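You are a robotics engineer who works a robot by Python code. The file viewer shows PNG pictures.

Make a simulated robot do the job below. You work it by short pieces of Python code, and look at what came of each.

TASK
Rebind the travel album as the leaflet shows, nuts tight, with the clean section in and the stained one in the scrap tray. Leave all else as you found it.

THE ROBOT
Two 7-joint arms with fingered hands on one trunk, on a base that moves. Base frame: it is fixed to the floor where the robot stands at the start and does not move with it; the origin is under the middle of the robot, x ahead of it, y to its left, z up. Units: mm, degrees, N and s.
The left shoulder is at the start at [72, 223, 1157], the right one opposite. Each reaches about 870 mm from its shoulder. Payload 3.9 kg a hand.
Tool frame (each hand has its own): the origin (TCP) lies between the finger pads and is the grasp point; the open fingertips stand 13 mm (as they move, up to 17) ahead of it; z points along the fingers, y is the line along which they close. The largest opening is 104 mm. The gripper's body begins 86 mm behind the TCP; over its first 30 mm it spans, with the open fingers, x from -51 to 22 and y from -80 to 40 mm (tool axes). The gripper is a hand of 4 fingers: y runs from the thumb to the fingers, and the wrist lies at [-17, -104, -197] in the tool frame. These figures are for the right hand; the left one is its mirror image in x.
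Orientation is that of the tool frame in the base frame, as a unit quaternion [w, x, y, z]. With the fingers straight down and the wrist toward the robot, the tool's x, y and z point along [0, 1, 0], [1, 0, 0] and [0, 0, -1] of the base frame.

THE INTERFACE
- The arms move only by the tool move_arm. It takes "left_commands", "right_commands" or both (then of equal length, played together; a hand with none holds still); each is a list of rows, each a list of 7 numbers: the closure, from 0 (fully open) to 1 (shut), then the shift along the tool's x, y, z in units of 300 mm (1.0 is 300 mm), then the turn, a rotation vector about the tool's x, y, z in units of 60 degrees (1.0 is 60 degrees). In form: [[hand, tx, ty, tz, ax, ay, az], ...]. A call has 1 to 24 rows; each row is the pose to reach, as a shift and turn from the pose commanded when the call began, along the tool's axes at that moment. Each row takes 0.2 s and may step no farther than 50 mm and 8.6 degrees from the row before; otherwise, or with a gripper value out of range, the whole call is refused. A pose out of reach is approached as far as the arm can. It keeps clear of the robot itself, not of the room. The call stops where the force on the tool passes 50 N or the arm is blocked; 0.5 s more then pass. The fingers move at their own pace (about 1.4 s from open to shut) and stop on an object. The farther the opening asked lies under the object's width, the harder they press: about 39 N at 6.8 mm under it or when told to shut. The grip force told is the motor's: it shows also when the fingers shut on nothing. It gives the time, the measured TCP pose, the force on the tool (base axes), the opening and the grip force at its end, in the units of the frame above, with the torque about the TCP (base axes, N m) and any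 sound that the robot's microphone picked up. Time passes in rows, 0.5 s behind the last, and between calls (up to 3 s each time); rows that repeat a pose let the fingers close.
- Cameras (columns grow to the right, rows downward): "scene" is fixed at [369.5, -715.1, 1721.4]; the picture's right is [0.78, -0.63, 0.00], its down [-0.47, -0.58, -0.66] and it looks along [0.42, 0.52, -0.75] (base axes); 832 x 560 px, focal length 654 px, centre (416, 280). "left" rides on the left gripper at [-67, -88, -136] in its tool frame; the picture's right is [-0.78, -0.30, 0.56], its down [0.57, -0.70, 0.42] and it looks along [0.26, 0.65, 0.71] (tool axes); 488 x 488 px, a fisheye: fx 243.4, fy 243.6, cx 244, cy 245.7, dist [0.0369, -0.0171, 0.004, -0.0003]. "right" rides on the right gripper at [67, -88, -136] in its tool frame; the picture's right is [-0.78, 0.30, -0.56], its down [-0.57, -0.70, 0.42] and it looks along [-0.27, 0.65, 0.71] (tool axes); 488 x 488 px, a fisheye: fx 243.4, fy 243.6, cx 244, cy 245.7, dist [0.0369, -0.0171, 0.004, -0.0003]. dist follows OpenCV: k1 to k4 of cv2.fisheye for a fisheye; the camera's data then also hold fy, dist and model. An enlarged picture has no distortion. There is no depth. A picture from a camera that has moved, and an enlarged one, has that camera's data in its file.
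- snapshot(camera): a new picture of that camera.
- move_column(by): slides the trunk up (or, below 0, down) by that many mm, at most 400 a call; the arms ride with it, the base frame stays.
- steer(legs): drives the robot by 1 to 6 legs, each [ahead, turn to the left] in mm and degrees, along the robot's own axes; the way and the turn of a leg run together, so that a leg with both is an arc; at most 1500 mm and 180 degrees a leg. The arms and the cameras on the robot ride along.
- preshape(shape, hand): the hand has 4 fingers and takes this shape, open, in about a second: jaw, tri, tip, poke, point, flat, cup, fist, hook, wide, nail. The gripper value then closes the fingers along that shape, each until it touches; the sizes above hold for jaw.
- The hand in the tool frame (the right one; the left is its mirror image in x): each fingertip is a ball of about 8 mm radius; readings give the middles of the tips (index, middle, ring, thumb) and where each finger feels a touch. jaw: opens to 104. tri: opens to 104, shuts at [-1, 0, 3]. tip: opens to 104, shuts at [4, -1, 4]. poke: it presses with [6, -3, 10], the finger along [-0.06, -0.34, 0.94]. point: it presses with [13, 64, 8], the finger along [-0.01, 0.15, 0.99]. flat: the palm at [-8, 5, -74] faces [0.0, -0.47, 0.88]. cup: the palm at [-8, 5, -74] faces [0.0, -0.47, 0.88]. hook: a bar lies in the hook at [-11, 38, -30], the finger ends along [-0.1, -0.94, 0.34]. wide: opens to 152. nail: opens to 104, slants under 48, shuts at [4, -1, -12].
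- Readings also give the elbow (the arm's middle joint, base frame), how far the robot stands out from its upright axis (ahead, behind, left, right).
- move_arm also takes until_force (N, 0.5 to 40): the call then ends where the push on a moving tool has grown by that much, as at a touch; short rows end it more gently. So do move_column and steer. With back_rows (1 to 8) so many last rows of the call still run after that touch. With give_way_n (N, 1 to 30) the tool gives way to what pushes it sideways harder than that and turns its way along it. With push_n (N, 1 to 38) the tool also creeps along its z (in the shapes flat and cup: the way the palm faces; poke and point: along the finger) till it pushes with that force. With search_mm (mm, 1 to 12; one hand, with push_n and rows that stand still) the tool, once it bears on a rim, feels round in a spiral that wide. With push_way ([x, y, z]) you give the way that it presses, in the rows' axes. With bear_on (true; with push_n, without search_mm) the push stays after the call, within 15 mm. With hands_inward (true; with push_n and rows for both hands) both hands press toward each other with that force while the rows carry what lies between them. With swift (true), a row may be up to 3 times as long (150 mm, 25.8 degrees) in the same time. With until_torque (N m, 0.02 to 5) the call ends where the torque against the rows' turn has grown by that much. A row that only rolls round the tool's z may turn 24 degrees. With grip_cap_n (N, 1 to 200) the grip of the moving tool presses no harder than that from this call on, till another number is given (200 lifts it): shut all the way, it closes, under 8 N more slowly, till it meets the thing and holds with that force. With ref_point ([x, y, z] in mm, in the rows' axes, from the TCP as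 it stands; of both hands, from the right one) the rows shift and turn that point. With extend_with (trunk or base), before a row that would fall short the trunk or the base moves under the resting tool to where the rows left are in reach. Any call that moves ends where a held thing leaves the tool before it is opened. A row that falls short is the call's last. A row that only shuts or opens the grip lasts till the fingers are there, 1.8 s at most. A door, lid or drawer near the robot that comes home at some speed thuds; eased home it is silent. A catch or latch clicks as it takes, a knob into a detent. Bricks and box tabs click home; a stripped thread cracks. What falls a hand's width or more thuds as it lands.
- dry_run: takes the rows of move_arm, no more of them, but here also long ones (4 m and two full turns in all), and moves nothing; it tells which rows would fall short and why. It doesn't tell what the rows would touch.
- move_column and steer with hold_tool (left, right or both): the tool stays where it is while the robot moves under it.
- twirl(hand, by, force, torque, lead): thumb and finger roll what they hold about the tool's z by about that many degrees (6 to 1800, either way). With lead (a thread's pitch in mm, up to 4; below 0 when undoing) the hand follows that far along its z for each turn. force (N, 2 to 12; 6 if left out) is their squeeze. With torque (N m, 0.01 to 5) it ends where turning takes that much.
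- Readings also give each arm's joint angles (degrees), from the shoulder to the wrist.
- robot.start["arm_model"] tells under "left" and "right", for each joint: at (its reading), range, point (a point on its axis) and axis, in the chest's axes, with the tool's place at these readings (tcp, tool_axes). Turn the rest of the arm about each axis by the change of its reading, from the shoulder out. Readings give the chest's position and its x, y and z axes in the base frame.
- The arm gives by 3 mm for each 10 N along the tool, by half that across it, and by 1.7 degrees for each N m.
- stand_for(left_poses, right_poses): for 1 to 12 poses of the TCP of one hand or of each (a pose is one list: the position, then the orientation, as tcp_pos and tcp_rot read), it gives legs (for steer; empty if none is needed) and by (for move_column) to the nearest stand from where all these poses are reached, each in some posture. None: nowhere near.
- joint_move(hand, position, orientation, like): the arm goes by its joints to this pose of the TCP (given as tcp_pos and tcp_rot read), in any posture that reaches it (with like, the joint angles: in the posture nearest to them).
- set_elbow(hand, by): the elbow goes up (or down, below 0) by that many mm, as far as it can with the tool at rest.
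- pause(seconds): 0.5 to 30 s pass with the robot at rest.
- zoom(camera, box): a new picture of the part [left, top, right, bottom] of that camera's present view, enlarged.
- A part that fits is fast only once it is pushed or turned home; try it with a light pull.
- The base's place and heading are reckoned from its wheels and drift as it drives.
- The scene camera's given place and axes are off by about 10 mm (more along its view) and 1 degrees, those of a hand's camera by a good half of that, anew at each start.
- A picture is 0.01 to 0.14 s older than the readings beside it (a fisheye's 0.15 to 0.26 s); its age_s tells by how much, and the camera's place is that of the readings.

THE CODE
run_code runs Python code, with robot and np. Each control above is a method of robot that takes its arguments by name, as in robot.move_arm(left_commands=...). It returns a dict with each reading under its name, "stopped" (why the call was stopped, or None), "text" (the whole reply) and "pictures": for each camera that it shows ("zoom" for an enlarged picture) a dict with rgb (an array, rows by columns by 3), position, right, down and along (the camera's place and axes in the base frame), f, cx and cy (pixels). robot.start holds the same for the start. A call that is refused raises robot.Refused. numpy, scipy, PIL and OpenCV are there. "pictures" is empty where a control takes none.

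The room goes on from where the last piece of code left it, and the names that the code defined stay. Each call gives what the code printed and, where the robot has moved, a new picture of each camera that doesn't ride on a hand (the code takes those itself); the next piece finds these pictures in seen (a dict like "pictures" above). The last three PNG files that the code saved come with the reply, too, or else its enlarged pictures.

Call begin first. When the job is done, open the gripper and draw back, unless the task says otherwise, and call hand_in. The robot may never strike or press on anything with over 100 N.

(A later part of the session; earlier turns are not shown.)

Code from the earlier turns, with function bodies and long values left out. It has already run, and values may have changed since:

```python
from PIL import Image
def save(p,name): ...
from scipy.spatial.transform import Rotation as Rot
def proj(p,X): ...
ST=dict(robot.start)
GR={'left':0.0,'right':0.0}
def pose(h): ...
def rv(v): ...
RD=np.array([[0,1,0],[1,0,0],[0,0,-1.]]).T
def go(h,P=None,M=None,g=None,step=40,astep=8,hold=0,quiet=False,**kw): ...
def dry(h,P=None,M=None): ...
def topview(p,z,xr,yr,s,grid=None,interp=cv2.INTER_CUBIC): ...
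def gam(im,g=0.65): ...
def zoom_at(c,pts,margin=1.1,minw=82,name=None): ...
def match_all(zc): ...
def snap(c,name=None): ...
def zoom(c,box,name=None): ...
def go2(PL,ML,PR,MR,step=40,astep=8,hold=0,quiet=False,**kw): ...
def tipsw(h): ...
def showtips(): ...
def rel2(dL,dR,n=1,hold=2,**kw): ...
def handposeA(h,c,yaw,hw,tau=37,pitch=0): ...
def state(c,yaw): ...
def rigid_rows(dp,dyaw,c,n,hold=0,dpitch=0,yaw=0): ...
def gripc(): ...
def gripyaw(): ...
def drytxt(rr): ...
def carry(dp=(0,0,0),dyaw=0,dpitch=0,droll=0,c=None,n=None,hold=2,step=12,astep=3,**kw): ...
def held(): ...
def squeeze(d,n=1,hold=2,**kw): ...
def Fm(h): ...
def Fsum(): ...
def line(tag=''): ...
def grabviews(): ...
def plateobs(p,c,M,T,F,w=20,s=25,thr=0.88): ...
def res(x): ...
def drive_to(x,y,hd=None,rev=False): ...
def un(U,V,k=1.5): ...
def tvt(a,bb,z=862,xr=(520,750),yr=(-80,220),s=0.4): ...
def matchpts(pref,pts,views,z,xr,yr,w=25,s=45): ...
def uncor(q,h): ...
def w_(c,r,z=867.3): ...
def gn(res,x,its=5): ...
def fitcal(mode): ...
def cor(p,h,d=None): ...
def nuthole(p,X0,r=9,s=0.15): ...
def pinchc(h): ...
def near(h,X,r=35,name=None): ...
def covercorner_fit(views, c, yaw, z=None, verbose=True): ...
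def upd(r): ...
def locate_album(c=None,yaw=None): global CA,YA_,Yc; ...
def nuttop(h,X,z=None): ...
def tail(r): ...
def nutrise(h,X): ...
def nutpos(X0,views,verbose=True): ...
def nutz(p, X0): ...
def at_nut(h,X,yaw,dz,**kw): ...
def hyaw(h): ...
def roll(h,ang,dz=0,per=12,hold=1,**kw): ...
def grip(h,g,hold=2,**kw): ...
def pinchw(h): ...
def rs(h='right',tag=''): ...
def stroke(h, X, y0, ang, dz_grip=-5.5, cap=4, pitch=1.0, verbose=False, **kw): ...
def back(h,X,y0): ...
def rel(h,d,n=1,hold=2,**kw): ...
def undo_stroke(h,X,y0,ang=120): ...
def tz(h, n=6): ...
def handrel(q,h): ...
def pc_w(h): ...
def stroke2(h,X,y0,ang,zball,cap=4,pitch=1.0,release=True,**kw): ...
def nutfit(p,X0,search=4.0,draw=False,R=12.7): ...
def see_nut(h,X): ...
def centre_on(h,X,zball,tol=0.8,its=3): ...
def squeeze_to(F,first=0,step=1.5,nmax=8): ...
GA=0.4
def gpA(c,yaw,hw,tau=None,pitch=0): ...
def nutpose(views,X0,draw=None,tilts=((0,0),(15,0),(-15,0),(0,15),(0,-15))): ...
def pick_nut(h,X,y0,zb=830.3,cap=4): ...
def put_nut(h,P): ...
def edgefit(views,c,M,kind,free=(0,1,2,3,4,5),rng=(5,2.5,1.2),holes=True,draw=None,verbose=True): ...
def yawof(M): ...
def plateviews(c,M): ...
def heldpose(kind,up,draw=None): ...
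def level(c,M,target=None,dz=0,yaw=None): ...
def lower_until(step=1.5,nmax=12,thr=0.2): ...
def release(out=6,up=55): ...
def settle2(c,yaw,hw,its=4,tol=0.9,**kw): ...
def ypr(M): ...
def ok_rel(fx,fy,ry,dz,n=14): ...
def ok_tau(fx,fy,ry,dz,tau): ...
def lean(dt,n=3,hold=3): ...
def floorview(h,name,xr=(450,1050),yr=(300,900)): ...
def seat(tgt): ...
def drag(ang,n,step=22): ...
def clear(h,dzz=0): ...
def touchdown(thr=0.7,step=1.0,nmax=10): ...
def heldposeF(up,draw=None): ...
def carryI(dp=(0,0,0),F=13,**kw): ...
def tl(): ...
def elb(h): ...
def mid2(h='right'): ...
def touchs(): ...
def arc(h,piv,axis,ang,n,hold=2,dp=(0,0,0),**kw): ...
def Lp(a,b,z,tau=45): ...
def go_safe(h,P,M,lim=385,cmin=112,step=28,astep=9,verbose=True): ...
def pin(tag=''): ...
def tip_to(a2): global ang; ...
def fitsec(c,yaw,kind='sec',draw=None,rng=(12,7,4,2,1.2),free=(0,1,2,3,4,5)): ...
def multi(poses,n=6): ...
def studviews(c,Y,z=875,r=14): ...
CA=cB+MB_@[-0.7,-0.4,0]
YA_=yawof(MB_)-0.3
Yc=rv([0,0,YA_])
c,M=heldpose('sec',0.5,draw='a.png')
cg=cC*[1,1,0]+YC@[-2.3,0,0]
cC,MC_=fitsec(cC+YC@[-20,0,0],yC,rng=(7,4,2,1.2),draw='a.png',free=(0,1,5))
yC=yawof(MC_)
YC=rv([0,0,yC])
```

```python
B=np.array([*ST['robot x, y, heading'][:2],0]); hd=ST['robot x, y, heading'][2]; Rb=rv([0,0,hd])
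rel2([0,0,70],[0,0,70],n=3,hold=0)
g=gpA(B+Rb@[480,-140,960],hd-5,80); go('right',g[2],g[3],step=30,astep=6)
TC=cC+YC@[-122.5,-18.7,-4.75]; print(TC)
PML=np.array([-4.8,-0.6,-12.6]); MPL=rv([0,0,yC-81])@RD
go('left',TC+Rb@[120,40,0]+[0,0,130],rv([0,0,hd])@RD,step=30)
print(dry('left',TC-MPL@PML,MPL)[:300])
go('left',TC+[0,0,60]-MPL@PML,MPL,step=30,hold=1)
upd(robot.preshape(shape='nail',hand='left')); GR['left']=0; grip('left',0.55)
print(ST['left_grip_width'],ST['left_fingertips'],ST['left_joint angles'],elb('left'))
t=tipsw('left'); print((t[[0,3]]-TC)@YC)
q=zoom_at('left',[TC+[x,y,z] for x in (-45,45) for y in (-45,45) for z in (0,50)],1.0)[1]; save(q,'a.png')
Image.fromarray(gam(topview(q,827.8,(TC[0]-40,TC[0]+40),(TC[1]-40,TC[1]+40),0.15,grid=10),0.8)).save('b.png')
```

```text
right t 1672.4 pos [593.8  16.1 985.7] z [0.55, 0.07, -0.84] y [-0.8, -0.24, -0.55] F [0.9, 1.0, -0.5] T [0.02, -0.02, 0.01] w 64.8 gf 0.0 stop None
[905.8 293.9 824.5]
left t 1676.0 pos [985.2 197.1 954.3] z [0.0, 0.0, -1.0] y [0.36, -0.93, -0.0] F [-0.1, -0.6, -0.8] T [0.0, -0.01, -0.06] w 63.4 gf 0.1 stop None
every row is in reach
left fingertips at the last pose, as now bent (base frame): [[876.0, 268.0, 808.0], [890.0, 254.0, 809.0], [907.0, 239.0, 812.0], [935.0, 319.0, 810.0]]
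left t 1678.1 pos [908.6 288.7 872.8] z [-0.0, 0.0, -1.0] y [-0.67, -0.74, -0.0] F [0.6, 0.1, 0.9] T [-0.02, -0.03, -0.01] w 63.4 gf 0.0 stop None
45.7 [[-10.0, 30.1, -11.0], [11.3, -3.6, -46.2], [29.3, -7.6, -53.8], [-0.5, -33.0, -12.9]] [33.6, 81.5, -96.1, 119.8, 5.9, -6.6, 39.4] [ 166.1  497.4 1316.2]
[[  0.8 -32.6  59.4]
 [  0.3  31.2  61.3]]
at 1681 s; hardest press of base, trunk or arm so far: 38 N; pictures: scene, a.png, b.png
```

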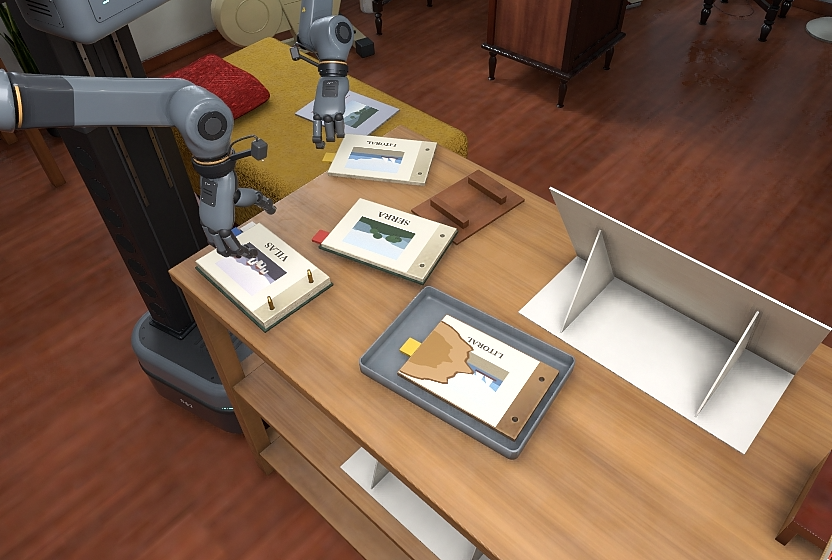

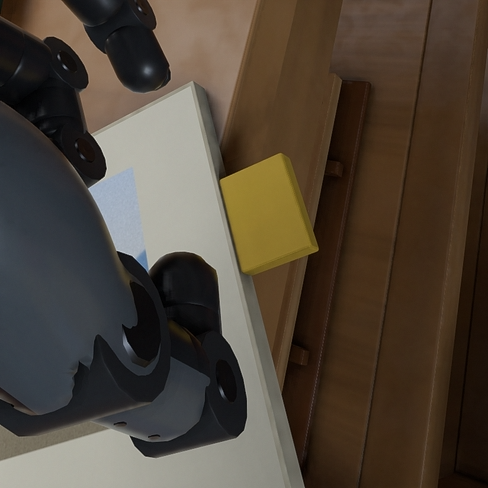

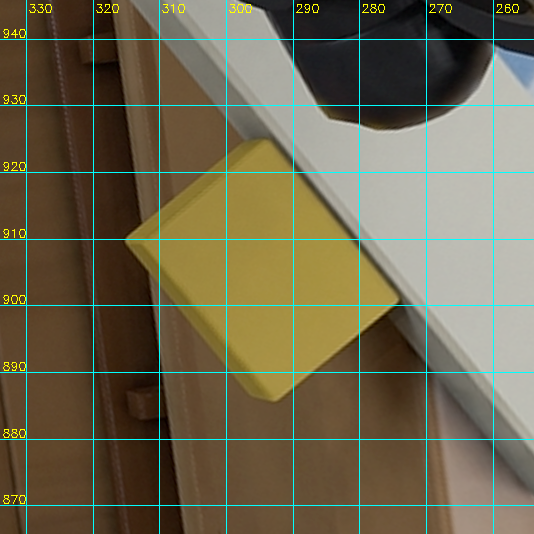

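```python
TC=np.array([905.2,293.2,824.3]); grip('left',0.6)
MPL=rv(YC[:,0]*-1.0)@MPL
go('left',TC+YC@[0,1.5,14]-MPL@PML,MPL,step=12,hold=2,quiet=True)
for k in range(3):
    e=TC+YC@[0,1.2,0]-mid2('left'); rel('left',e*(1 if k==0 else 0.6),n=3 if k==0 else 1,hold=3); print((tipsw('left')[[0,3]]-TC)@YC,Fm('left'))
def pinL(tag=''): print(tag,mid2('left'),'w',ST['left_grip_width'],'gf',ST['left_grip_force'],'F',Fm('left'),'T',ST['left_wrist_torque'],ST['left_fingertips'][0],ST['left_fingertips'][3],touchs())
GR['left']=1.0
upd(robot.move_arm(left_commands=[[1.0,0,0,0,0,0,0]]*5,grip_cap_n=7)); pinL('closed')
q=zoom_at('left',[TC+[x,y,z] for x in (-25,25) for y in (-25,25) for z in (-10,15)],1.0)[1]; save(q,'a.png')
```

```text
[[ -1.3 -28.2  -0.2]
 [ -2.2  30.   -0.3]] [-0.3  0.1  0.2]
[[  0.7 -27.5   0.9]
 [ -0.2  30.7   0.8]] [-0.1 -0.2  0. ]
[[  0.8 -28.4  -0.3]
 [ -0.1  29.8  -0.4]] [-0.2  0.1 -0.1]
closed [907.1 293.1 823.8] w 26.6 gf 6.5 F [0.1 0.1 0. ] T [-0.02, 0.0, 0.01] [-9.2, 19.6, -11.7] [-0.8, -22.8, -12.9] ['left_touch: [[-7.4, 14.2, -11.2], -, -, [-1.7, -17.4, -13.5]]']
at 1689 s; hardest press of base, trunk or arm so far: 38 N; pictures: scene, a.png
```

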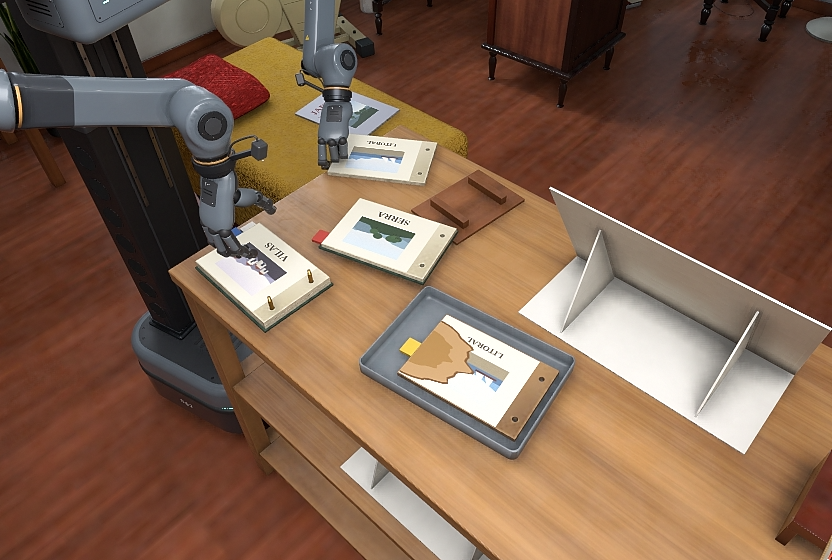

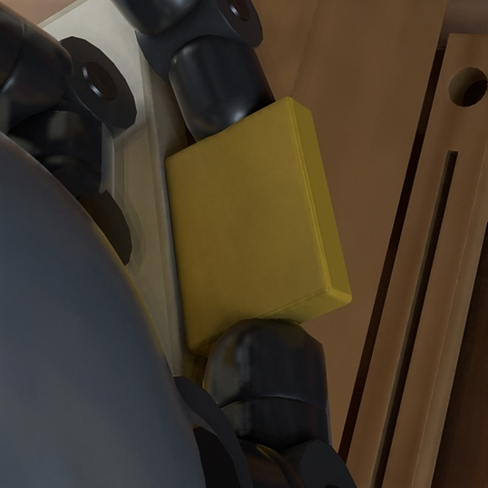

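```python
def swing(h,dirv,R,a1,a2,hold=3,extra=(0,0,0)):
    # pinch at spine + R*(sin a*dirv + cos a*z)
    n=max(2,int(np.ceil(abs(a2-a1)/2))); M_=pose(h)[1]; rows=[]
    f=lambda a: np.array(dirv)*R*np.sin(np.radians(a))+np.array([0,0,R*np.cos(np.radians(a))])
    for i in range(1,n+1):
        d=f(a1+(a2-a1)*i/n)-f(a1)+np.array(extra)*i/n; rows.append([1.0]+[float(x) for x in M_.T@d/300]+[0,0,0])
    return upd(robot.move_arm(**{h+'_commands':rows+[rows[-1]]*hold}))
aa=[89,80,65,50,35,22]
for a1,a2 in zip(aa[:-1],aa[1:]):
    swing('left',-YC[:,0],233,a1,a2); pinL(a2)
    if ST['stopped'] or ST['left_grip_width']<23.5 or np.abs(Fm('left')).max()>4: break
q=zoom_at('left',[mid2('left')+[x,y,z] for x in (-25,25) for y in (-25,25) for z in (-20,15)],1.0)[1]; save(q,'a.png')
```

```text
80 [909.1 291.3 861.3] w 26.3 gf 6.6 F [ 0.2  0.5 -0.6] T [0.02, -0.02, 0.02] [-9.2, 19.6, -11.7] [-0.8, -22.8, -12.9] ['left_touch: [[-8.6, 14.1, -11.7], -, -, [-2.4, -16.7, -13.4]]']
65 [920.8 278.  918. ] w 26.3 gf 7.6 F [ 0.4  0.1 -0.9] T [-0.02, 0.04, 0.01] [-9.2, 19.6, -11.7] [-0.8, -22.8, -12.9] ['left_touch: [[-8.3, 13.9, -11.6], -, -, [-2.1, -16.8, -12.6]]']
50 [940.6 251.2 969.3] w 26.3 gf 6.6 F [ 0.2 -0.2 -0.6] T [0.0, 0.03, 0.01] [-9.2, 19.6, -11.7] [-0.8, -22.8, -12.9] ['left_touch: [[-8.6, 13.4, -12.3], -, -, [-1.5, -17.4, -12.4]]']
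35 [ 968.9  217.5 1010.8] w 26.6 gf 6.8 F [-0.5  0.4 -0.4] T [-0.01, 0.02, 0.03] [-9.2, 19.6, -11.7] [-0.8, -22.8, -12.9] ['left_touch: [[-7.5, 13.6, -11.8], -, -, [-2.0, -17.2, -11.8]]']
22 [ 997.2  179.8 1036.2] w 26.7 gf 7.3 F [-0.   0.3 -0.2] T [0.02, -0.02, 0.01] [-9.2, 19.6, -11.7] [-0.1, -22.8, -12.6] ['left_touch: [[-7.8, 14.3, -10.9], -, -, [-0.9, -17.8, -12.5]]']
at 1700 s; hardest press of base, trunk or arm so far: 38 N; pictures: scene, a.png
```

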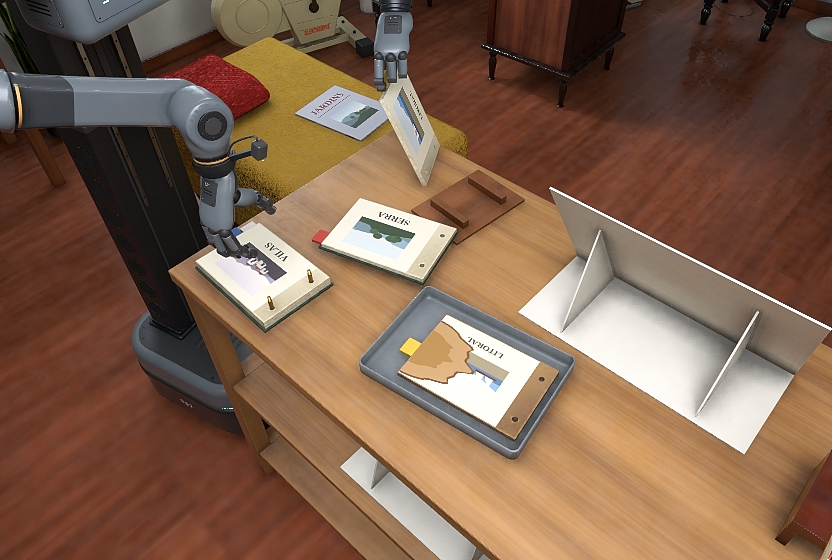

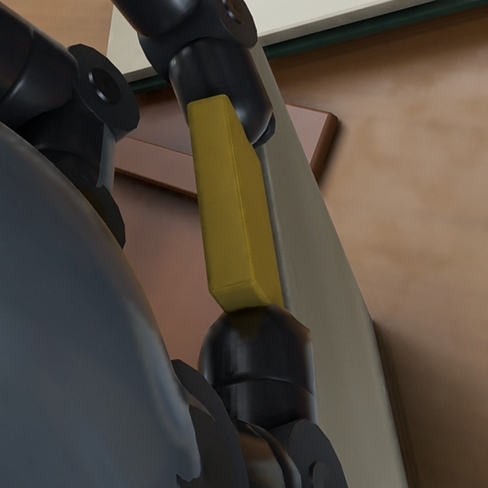

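```python
swing('left',-YC[:,0],233,22,5,extra=(0,0,1)); pinL(5)
rel('left',[0,0,12],n=4,hold=2); upd(robot.move_arm(left_commands=[[1.0,0,0,0,0,0,0]]*3,grip_cap_n=10)); pinL('hang')
rel('left',[0,0,62]+Rb@[-40,-60,0],n=10,hold=2); pinL('up')
g=gpA(B+Rb@[480,-260,960],hd-8,80); print(dry('right',g[2],g[3])[:100]); go('right',g[2],g[3],step=30,astep=6)
def multi1(h,poses,n=6):
    rows=[]; p0,M0=pose(h); pp,Mp=p0,M0
    for P,M in poses:
        w=Rot.from_matrix(M@Mp.T).as_rotvec()
        for i in range(1,n+1):
            Pi=pp+(P-pp)*i/n; Mi=Rot.from_rotvec(w*i/n).as_matrix()@Mp
            rows.append([GR[h]]+[float(x) for x in M0.T@(Pi-p0)/300]+[float(x) for x in np.degrees(Rot.from_matrix(M0.T@Mi).as_rotvec())/60])
        pp,Mp=P,M
    return drytxt({h+'_commands':rows})
for (bx,by,h2) in [(B[0],B[1],hd),(B[0],B[1],-85),(599,590,-85)]:
    T=lambda X: B+Rb@rv([0,0,-h2])@(np.array(X)-[bx,by,0]); Mx=rv([0,0,YA_-81-h2+hd])@RD
    ps=[(T(CA*[1,1,0]+Yc@[a,-18.7,z])-Mx@PML,Mx) for a,z in ((78,1125),(78,1076),(-90,1008),(-160,847))]
    print(h2,multi1('left',ps)[:300])
```

```text
5 [1039.7  128.3 1052.5] w 26.7 gf 7.0 F [ 0.1 -0.5 -1.4] T [-0.01, 0.02, 0.0] [-9.2, 19.6, -11.7] [-0.1, -22.8, -12.6] ['left_touch: [[-7.9, 12.7, -11.4], -, -, [-0.7, -16.9, -13.1]]']
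hang [1040.   129.  1066.7] w 26.6 gf 9.5 F [ 0.3 -0.1 -1.9] T [-0.02, 0.07, -0.01] [-9.2, 19.6, -11.7] [-1.0, -23.0, -13.1] ['left_touch: [[-8.0, 14.9, -11.5], -, -, [-2.1, -16.9, -13.0]]']
up [ 969.3  145.7 1129.1] w 26.6 gf 9.9 F [-0.7  0.8 -2.5] T [-0.04, 0.01, 0.0] [-9.2, 19.6, -11.7] [-1.0, -23.0, -13.1] ['left_touch: [[-7.7, 15.7, -11.0], -, -, [-2.4, -17.3, -13.6]]']
every row is in reach
right fingertips at the last pose, as now bent (base frame): [[452.0, -45.0, 9
right t 1708.6 pos [480.  -26.9 982.8] z [0.55, 0.05, -0.83] y [-0.81, -0.2, -0.55] F [-0.5, -0.4, 1.0] T [0.03, 0.03, 0.03] w 64.8 gf 0.0 stop None
-68.7 every row is in reach
-85 every row is in reach
-85 every row is in reach
at 1709 s; hardest press of base, trunk or arm so far: 38 N; pictures: scene
```

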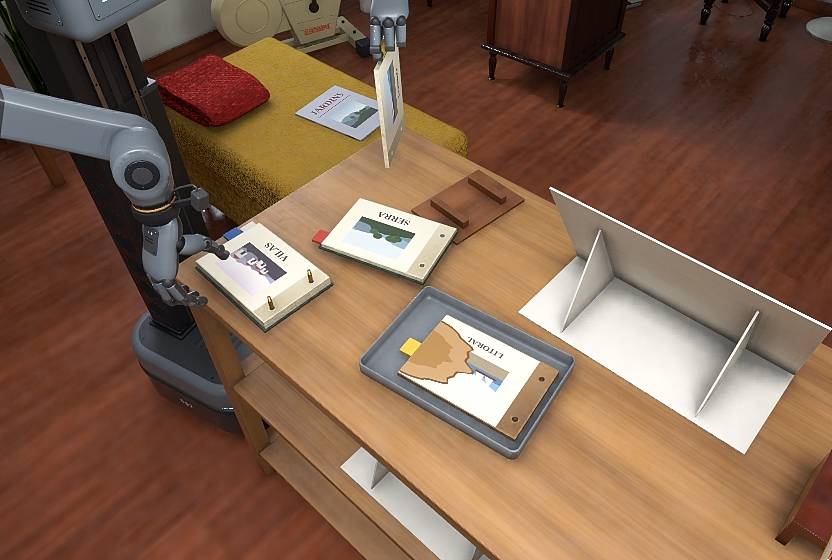

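```python
g=gpA(B+Rb@[440,-370,960],hd-5,80); print(dry('right',g[2],g[3])[:100]); go('right',g[2],g[3],step=30,astep=6)
p_,M_=pose('left'); PML=M_.T@(mid2('left')-p_)
M2=rv([0,0,YA_-yC])@M_
go('left',CA*[1,1,0]+Yc@[70,-18.7,1129]-M2@PML,M2,step=18,astep=3,hold=3,quiet=True); pinL('over'); print(ST['left_joint angles'],elb('left'))
pl=snap('left'); pr=snap('right'); Image.fromarray(gam(np.hstack([pl['rgb'],pr['rgb']]),0.8)).save('a.png')
z=zoom('scene',[180,120,400,340],'b.png')
```

```text
every row is in reach
right fingertips at the last pose, as now bent (base frame): [[338.0, -51.0, 9
right t 1710.0 pos [365.2 -32.9 985.3] z [0.54, 0.08, -0.84] y [-0.81, -0.24, -0.54] F [0.4, 0.5, 0.7] T [-0.05, 0.02, 0.0] w 64.8 gf 0.0 stop None
over [ 584.9   -1.6 1129. ] w 25.7 gf 10.1 F [ 0.4  0.2 -1.7] T [-0.02, 0.04, 0.01] [-9.2, 19.6, -11.7] [0.0, -22.7, -13.4] ['left_touch: [[-7.5, 15.3, -10.8], -, -, [-0.4, -17.5, -13.1]]']
[100.4, 18.1, -108.9, 65.3, -24.3, 38.6, 115.9] [ 374.6  180.  1420.5]
at 1716 s; hardest press of base, trunk or arm so far: 38 N; pictures: scene, a.png, b.png
```

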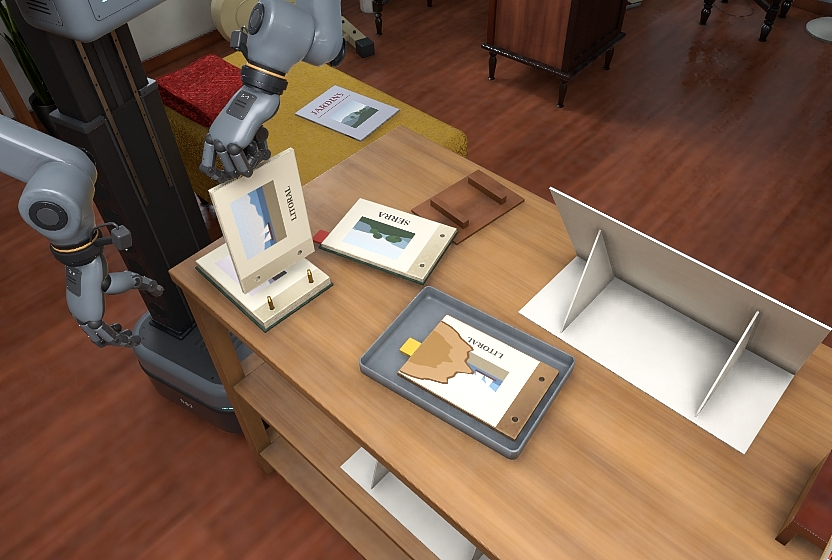

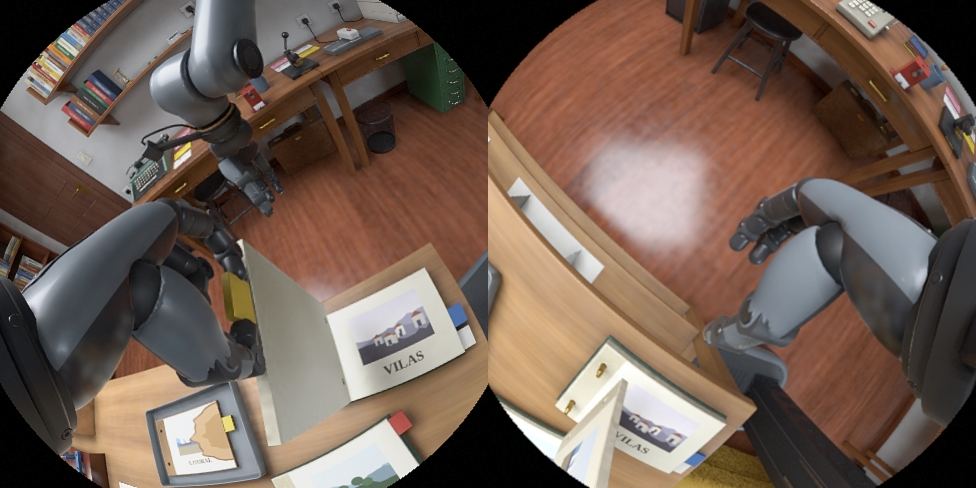

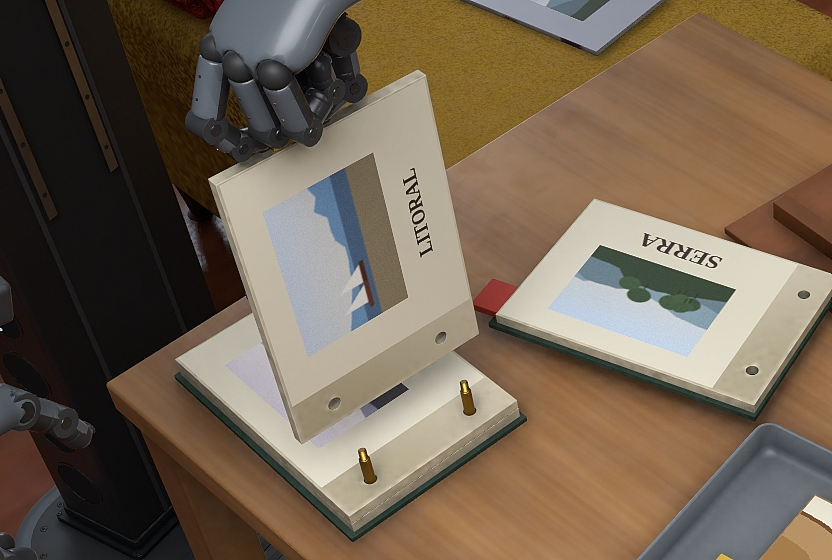

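```python
x_=np.array([0,0,-1.]); z_=-Yc[:,0]; Mh=np.array([x_,np.cross(z_,x_),z_]).T
ch=mid2('left')+121.5*x_+18.7*Yc[:,1]+4.75*z_
pts=[ch+Mh@[a,b_,0] for a in (-125,125) for b_ in (-90,90)]
q=zoom_at('left',pts,1.0)[1]; save(q,'a.png')
q2=zoom_at('left',[ch+Mh@[a,b_,zz] for a in (80,130) for b_ in (-95,95) for zz in (-25,25)],1.0)[1]; save(q2,'b.png')
q3=zoom_at('right',[ch+Mh@[a,b_,zz] for a in (80,170) for b_ in (-95,95) for zz in (-35,25)],1.0)[1]; save(q3,'c.png')
for s in (1,-1): print(proj(q2,ch+Mh@[110.8,75.8*s,0]),proj(q3,ch+Mh@[110.8,75.8*s,0]),proj(q3,ch+Mh@[110.8,75.8*s,-9.5]))
```

```text
[138.  56.] [432.2 100.9] [423.8  94.9]
[249.  336.6] [288.1 264. ] [277.3 258.4]
at 1716 s; hardest press of base, trunk or arm so far: 38 N; pictures: a.png, b.png, c.png
```

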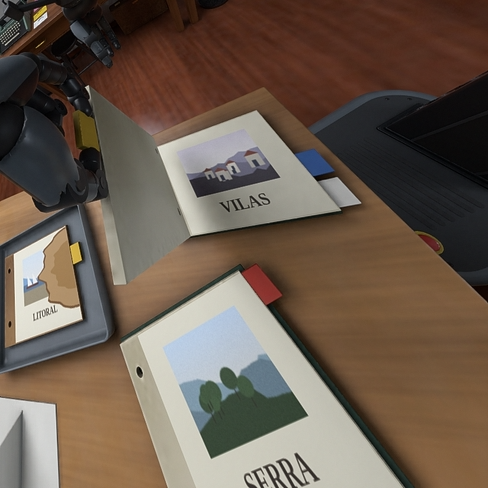

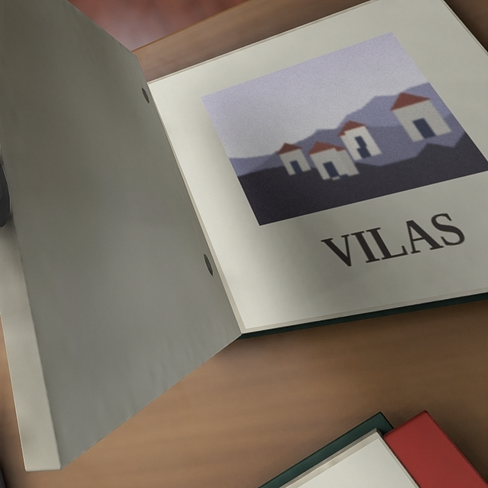

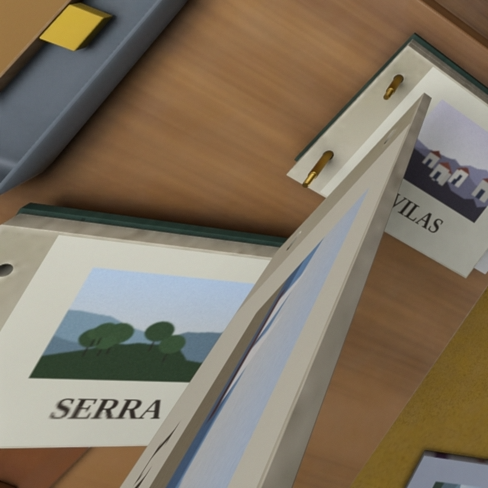

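```python
rel('left',[0,0,-45],n=9,hold=3); pinL('a')
for i in range(12):
    rel('left',[0,0,-1.2],hold=4); f=Fm('left'); print(mid2('left'),f)
    if f[2]>-1.2: break
z=zoom('scene',[180,140,380,340],'b.png')
```

```text
a [ 586.3   -2.  1083.6] w 25.7 gf 10.0 F [-0.4 -0.2 -2.2] T [0.01, 0.03, 0.0] [-9.2, 19.6, -11.7] [0.0, -22.7, -13.4] ['left_touch: [[-6.9, 14.8, -11.4], -, -, [-1.4, -16.4, -13.0]]']
[ 585.    -1.6 1083.1] [-0.1  0.  -2.1]
[ 585.2   -2.3 1082.6] [-0.1 -0.3 -2.1]
[ 584.8   -2.2 1080.1] [ 0.1 -0.2 -2. ]
[ 584.9   -1.8 1080.2] [ 0.3  0.1 -2.2]
[ 584.8   -1.8 1078.7] [-0.2 -0.4 -1.6]
[ 584.6   -2.3 1076.7] [-0.7 -0.1 -0.6]
at 1725 s; hardest press of base, trunk or arm so far: 38 N; pictures: scene, b.png
```

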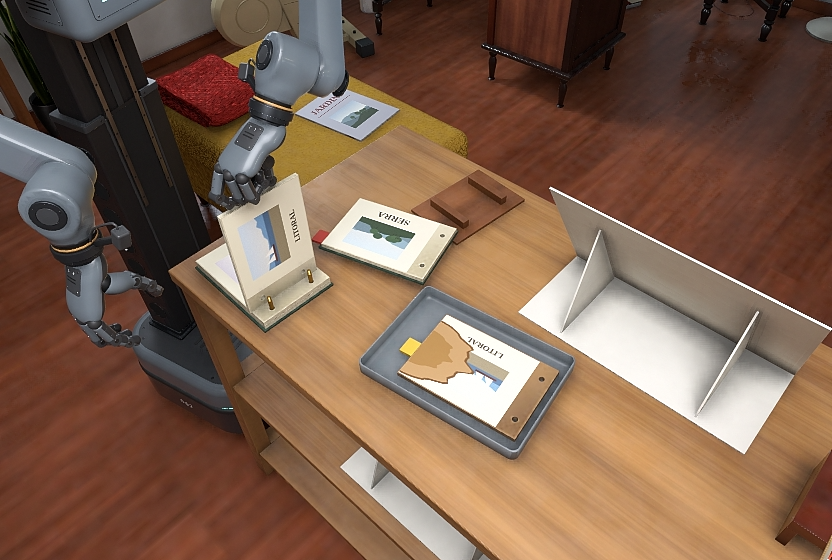

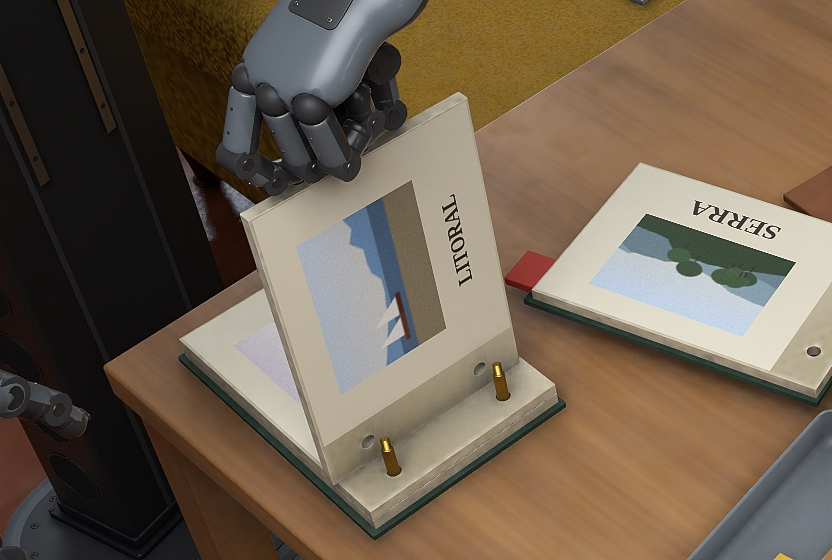

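```python
upd(robot.move_arm(left_commands=[[1.0,0,0,0,0,0,0]]*3,grip_cap_n=7.5))
def lay(a1,a2):
    s=lambda a: np.array([0,0,4.75*np.sin(np.radians(a))])-Yc[:,0]*4.75*(1-np.cos(np.radians(a)))
    swing('left',-Yc[:,0],234,a1,a2,extra=s(a2)-s(a1)); pinL(a2)
rel('left',[0,0,-0.4],hold=1)
aa=[0,7,15,26,40,55]
for a1,a2 in zip(aa[:-1],aa[1:]):
    lay(a1,a2)
    if ST['stopped'] or ST['left_grip_width']<23.5 or np.abs(Fm('left')).max()>4: break
print(elb('left'),ST['left_joint angles'])
z=zoom('scene',[130,140,380,340],'b.png')
q=zoom_at('left',[mid2('left')+[x,y,z] for x in (-25,25) for y in (-25,25) for z in (-20,15)],1.0)[1]; save(q,'a.png')
```

```text
7 [ 581.5   26.9 1075.9] w 26.2 gf 7.0 F [-0.2 -0.  -0.7] T [-0.01, 0.02, -0.01] [-8.7, 19.4, -11.9] [0.0, -23.0, -12.9] ['left_touch: [[-6.5, 14.2, -10.7], -, -, [-2.1, -17.0, -12.7]]']
15 [ 579.8   57.7 1070. ] w 26.2 gf 7.3 F [ 0.2  0.3 -0.3] T [-0.02, -0.02, -0.01] [-8.7, 19.4, -11.9] [0.0, -23.0, -12.9] ['left_touch: [[-7.1, 14.4, -10.8], -, -, [-1.5, -16.7, -12.8]]']
26 [ 575.6  100.9 1055.7] w 26.2 gf 7.2 F [ 0.5  0.1 -0.2] T [0.0, -0.03, 0.01] [-8.7, 19.4, -11.9] [-0.6, -23.1, -13.0] ['left_touch: [[-7.1, 13.7, -10.7], -, -, [-2.1, -17.5, -13.1]]']
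40 [ 570.3  151.1 1024.5] w 26.2 gf 7.4 F [ 0.1  0.6 -0.4] T [-0.02, 0.04, 0.06] [-8.7, 19.4, -11.9] [-0.6, -23.1, -13.0] ['left_touch: [[-7.5, 13.9, -11.2], -, -, [-1.3, -16.9, -12.7]]']
55 [567.1 190.7 979.2] w 26.2 gf 7.5 F [-0.2 -0.1 -1.4] T [-0.04, 0.01, 0.03] [-8.7, 19.4, -11.9] [-0.6, -23.1, -13.0] ['left_touch: [[-8.2, 13.6, -10.9], -, -, [-2.2, -17.0, -12.8]]']
[ 382.   193.1 1398.3] [97.2, 18.4, -124.2, 99.0, -34.4, 0.5, 125.1]
at 1736 s; hardest press of base, trunk or arm so far: 38 N; pictures: scene, b.png, a.png
```

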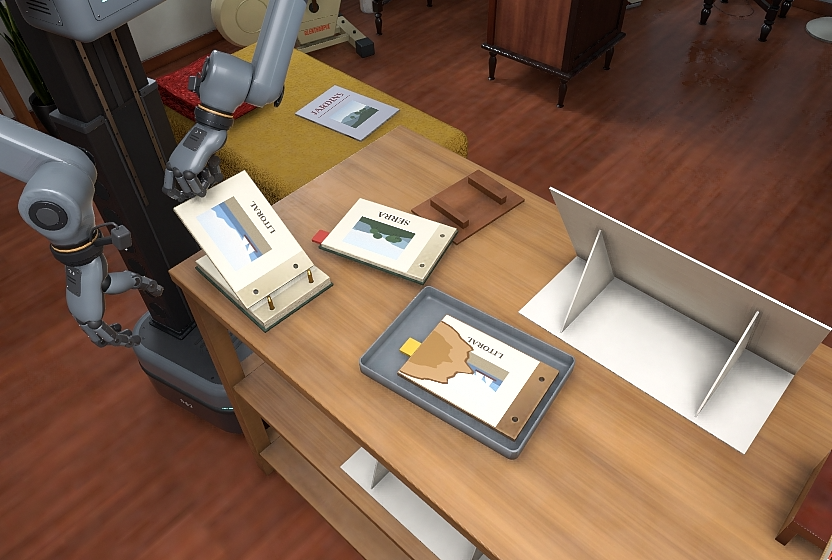

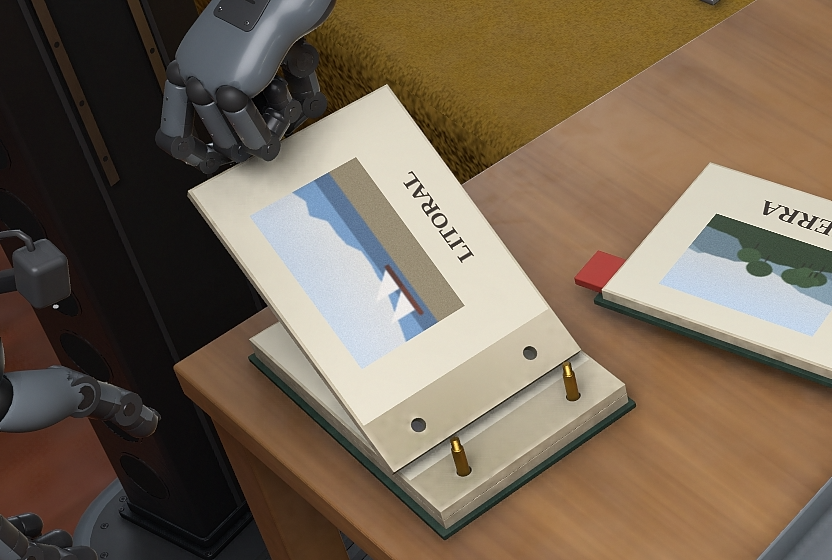

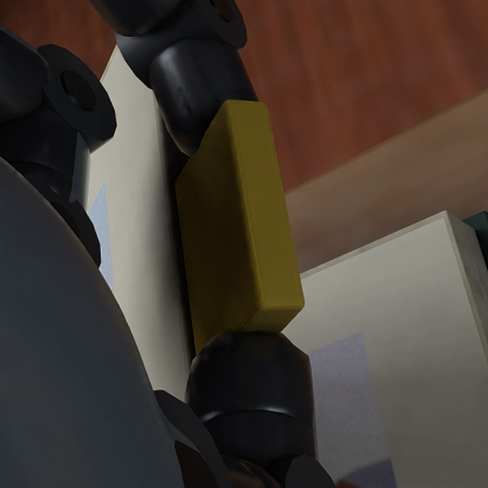

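```python
aa=[55,68,79,88]
for a1,a2 in zip(aa[:-1],aa[1:]):
    lay(a1,a2)
    if ST['stopped'] or ST['left_grip_width']<23.5 or np.abs(Fm('left')).max()>4: break
else:
    for i in range(8):
        rel('left',[0,0,-1.6],hold=4); f=Fm('left'); print(mid2('left'),f)
        if f[2]>-0.35 or mid2('left')[2]<847.3: break
    grip('left',0.55); print(ST['left_grip_width'],Fm('left'))
    rel('left',[0,0,25],n=3,hold=0); rel('left',[0,0,60]+Yc@[60,20,0],n=4,hold=1)
print(elb('left'),ST['left_joint angles'])
z=zoom('scene',[130,160,380,340],'b.png')
```

```text
68 [564.  215.9 934.2] w 26.0 gf 7.6 F [-0.1  0.2 -1. ] T [0.01, 0.03, 0.05] [-8.7, 19.4, -11.9] [-0.6, -23.1, -13.0] ['left_touch: [[-8.1, 14.4, -12.4], -, -, [-1.8, -17.3, -12.8]]']
79 [563.7 230.9 891.2] w 26.0 gf 7.5 F [ 0.   0.1 -0.9] T [-0.03, 0.01, -0.01] [-8.7, 19.4, -11.9] [-0.6, -23.1, -13.0] ['left_touch: [[-8.4, 13.4, -12.1], -, -, [-2.1, -17.1, -12.2]]']
88 [561.9 234.5 854.7] w 26.0 gf 7.1 F [ 0.2  0.2 -1.2] T [-0.02, -0.01, -0.02] [-8.7, 19.4, -11.9] [-0.6, -23.1, -13.0] ['left_touch: [[-8.3, 14.5, -11.5], -, -, [-2.7, -17.3, -13.8]]']
[563.3 235.  852.9] [-0.2  0.4 -0.9]
[561.8 235.2 851.5] [ 0.   0.4 -0.8]
[562.8 235.  850.3] [ 0.2  0.4 -0.9]
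[561.5 233.6 849.3] [ 0.3 -0.1 -0.9]
[561.7 234.5 847. ] [ 0.3 -0.1 -0.2]
48.8 [-0.1  0.1  0.1]
[ 380.6  215.1 1346.4] [86.8, 19.3, -123.6, 91.8, -33.9, 3.0, 115.5]
at 1751 s; hardest press of base, trunk or arm so far: 38 N; pictures: scene, b.png
```

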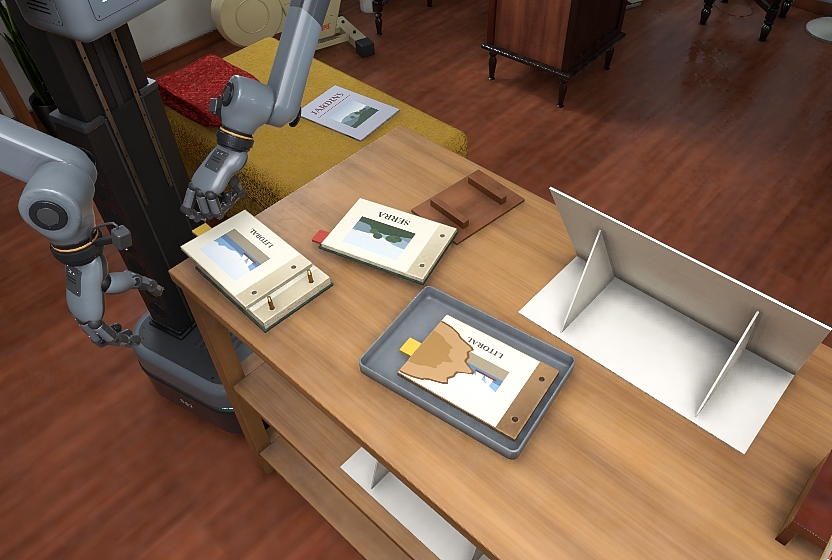

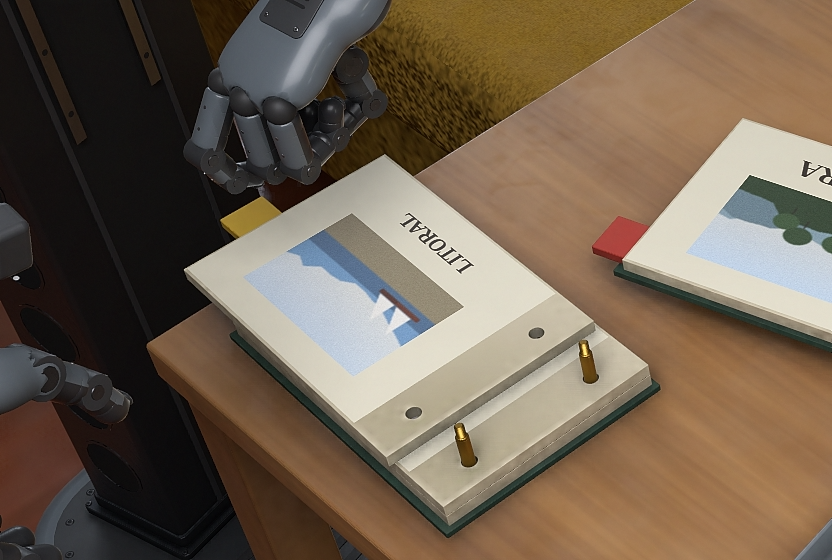

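```python
p_,M_=pose('left'); go('left',B+Rb@[470,60,985],M_,step=30,hold=1,quiet=True)
upd(robot.preshape(shape='jaw',hand='left')); GR['left']=0; grip('left',GA,grip_cap_n=200)
for k in range(2): upd(robot.set_elbow(hand='left',by=-110)); print(elb('left'),ST['left_joint angles'])
go('left',B+Rb@[500,60,985],rv([0,0,hd])@RD,step=30)
cK=CA+Yc@[-45,0,0]; cK[2]=852.2
g=gpA(cK+Yc@[-2.3,0,0]+[0,0,75],YA_,75.8+8)
print(dry('left',g[0],g[1])[:300]); go('left',g[0],g[1],step=30); print(dry('right',g[2],g[3])[:300]); go('right',g[2],g[3],step=30)
print(ST['left_joint angles'],ST['right_joint angles'],GR)
```

```text
[ 276.7  410.4 1251.4] [46.3, 53.0, -65.5, 88.0, -74.1, 54.4, 110.1]
[ 218.1  356.4 1143.3] [24.0, 32.2, -27.8, 86.7, -104.8, 80.0, 110.1]
left t 1764.2 pos [838.8  94.6 986.9] z [0.0, -0.0, -1.0] y [0.36, -0.93, 0.0] F [-0.5, 0.0, -0.5] T [0.0, 0.02, -0.05] w 63.7 gf 0.0 stop None
every row is in reach
left fingertips at the last pose, as now bent (base frame): [[687.0, 104.0, 926.0], [683.0, 125.0, 925.0], [682.0, 147.0, 927.0], [620.0, 106.0, 969.0]]
left t 1766.9 pos [655.8 111.2 950.9] z [-0.53, -0.12, -0.84] y [0.84, 0.1, -0.54] F [-0.5, 0.3, 0.1] T [-0.04, -0.01, -0.02] w 63.7 gf 0.0 stop None
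every row is in reach
right fingertips at the last pose, as now bent (base frame): [[503.0, 86.0, 928.0], [501.0, 106.0, 926.0], [498.0, 128.0, 928.0], [567.0, 102.0, 971.0]]
right t 1769.0 pos [532.3  97.9 951.7] z [0.55, -0.02, -0.84] y [-0.84, -0.08, -0.54] F [-0.1, 0.4, -0.4] T [-0.05, 0.02, 0.0] w 64.8 gf 0.0 stop None
[57.3, 22.1, -84.0, 103.8, 53.6, -86.3, 172.3] [11.9, 72.8, -52.3, 135.5, 44.3, -80.0, 172.6] {'left': 0.4, 'right': 0.4}
at 1769 s; hardest press of base, trunk or arm so far: 38 N; pictures: scene
```

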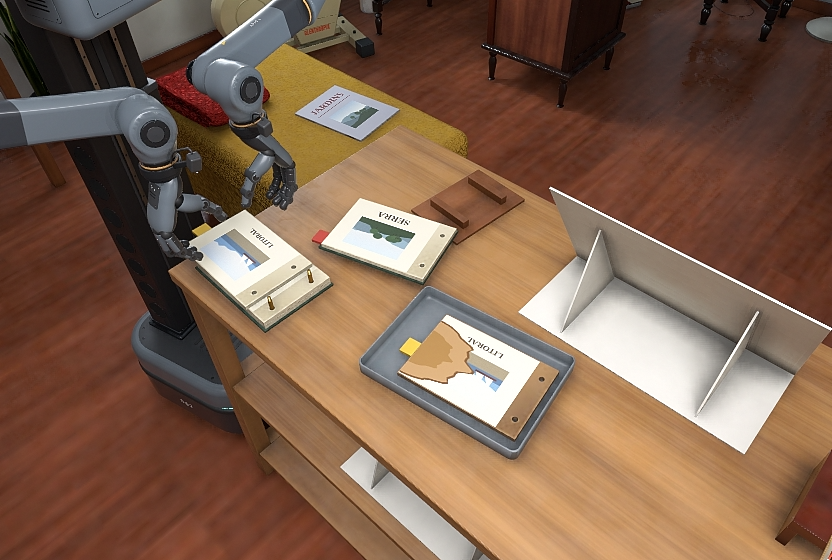

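```python
upd(robot.set_elbow(hand='left',by=-60)); upd(robot.set_elbow(hand='right',by=-90)); print(ST['left_joint angles'],ST['right_joint angles'])
settle2(cK+Yc@[-2.3,0,0]+[0,0,32],YA_,75.8+6); print(ST['left_joint angles'],ST['right_joint angles'])
cK,MK=fitsec(cK,YA_,rng=(10,6,3,1.2),draw='a.png'); yK=yawof(MK); YK=rv([0,0,yK]); print((cK-CA)@Yc)
im,qs=studviews(CA,Yc); Image.fromarray(im).save('b.png')
```

```text
[43.7, 17.1, -73.1, 101.8, 41.7, -96.2, 163.6] [-5.7, 52.2, -32.6, 132.9, 32.9, -94.8, 157.3]
[41.5, 15.8, -76.0, 96.1, 38.5, -90.3, 162.2] [-5.6, 49.8, -37.1, 126.5, 28.3, -89.0, 156.1]
sec [591.7 104.1 856.3] ypr [-84.46, 3.75, -0.67] inl 119 / 138 rms 0.23
[-35.4  -2.3  13.6]
at 1773 s; hardest press of base, trunk or arm so far: 38 N; pictures: scene, a.png, b.png
```

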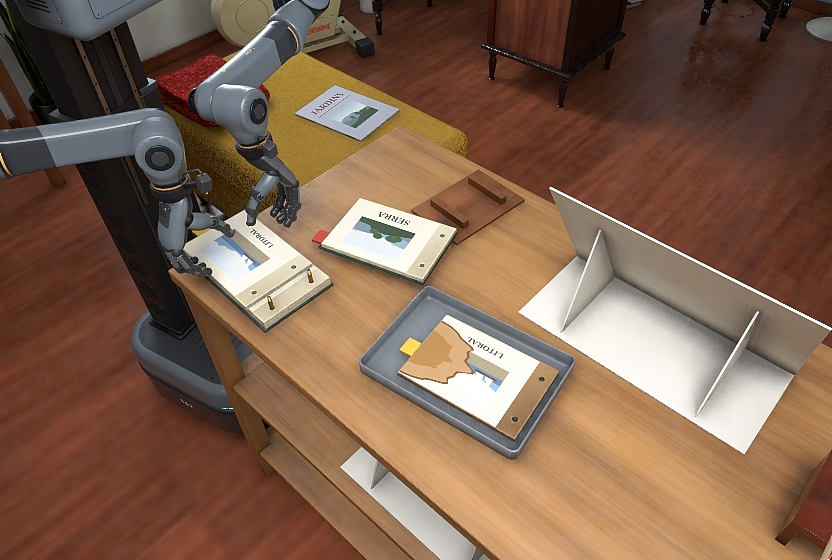

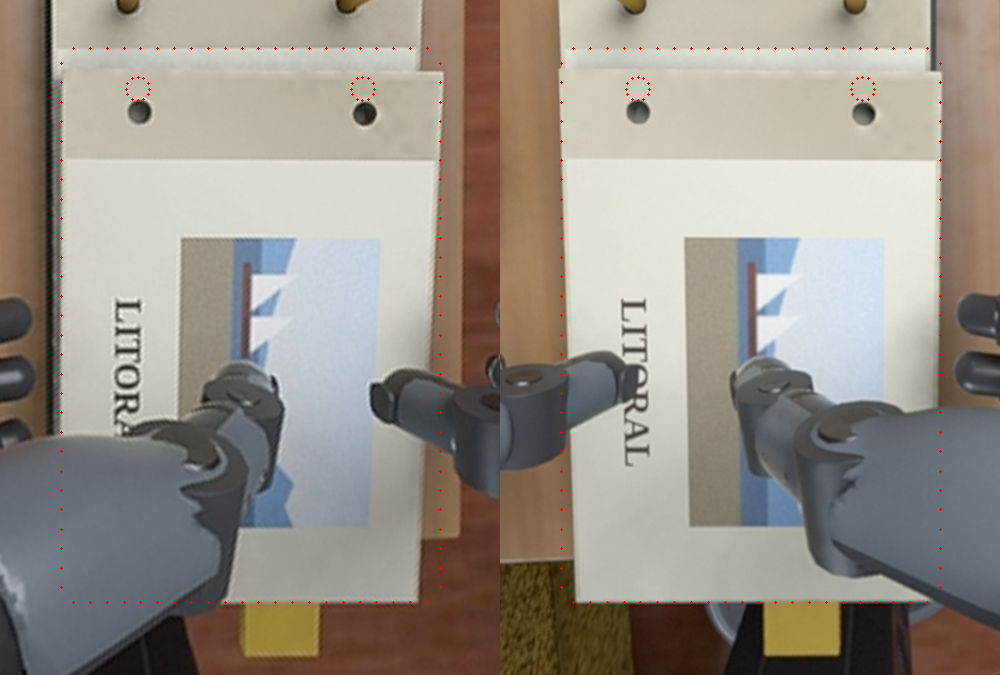

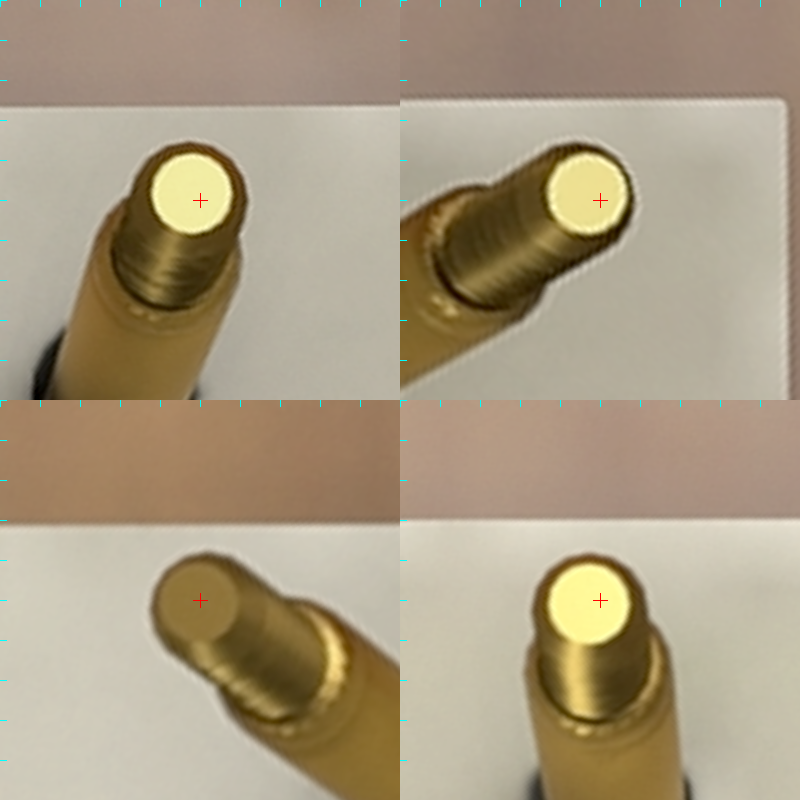

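```python
CA=CA+Yc@[0.1,0.4,0]
c_=CA+Yc@[-45,-3,0]; c_[2]=852.2
cK,MK=fitsec(c_,YA_,rng=(3,2,1.2),draw='a.png'); yK=yawof(MK); YK=rv([0,0,yK]); print((cK-CA)@Yc)
```

```text
sec [590.9 113.9 851.5] ypr [-84.8, -0.17, -0.45] inl 164 / 175 rms 0.22
[-45.3  -2.5   8.8]
at 1773 s; hardest press of base, trunk or arm so far: 38 N; pictures: a.png
```

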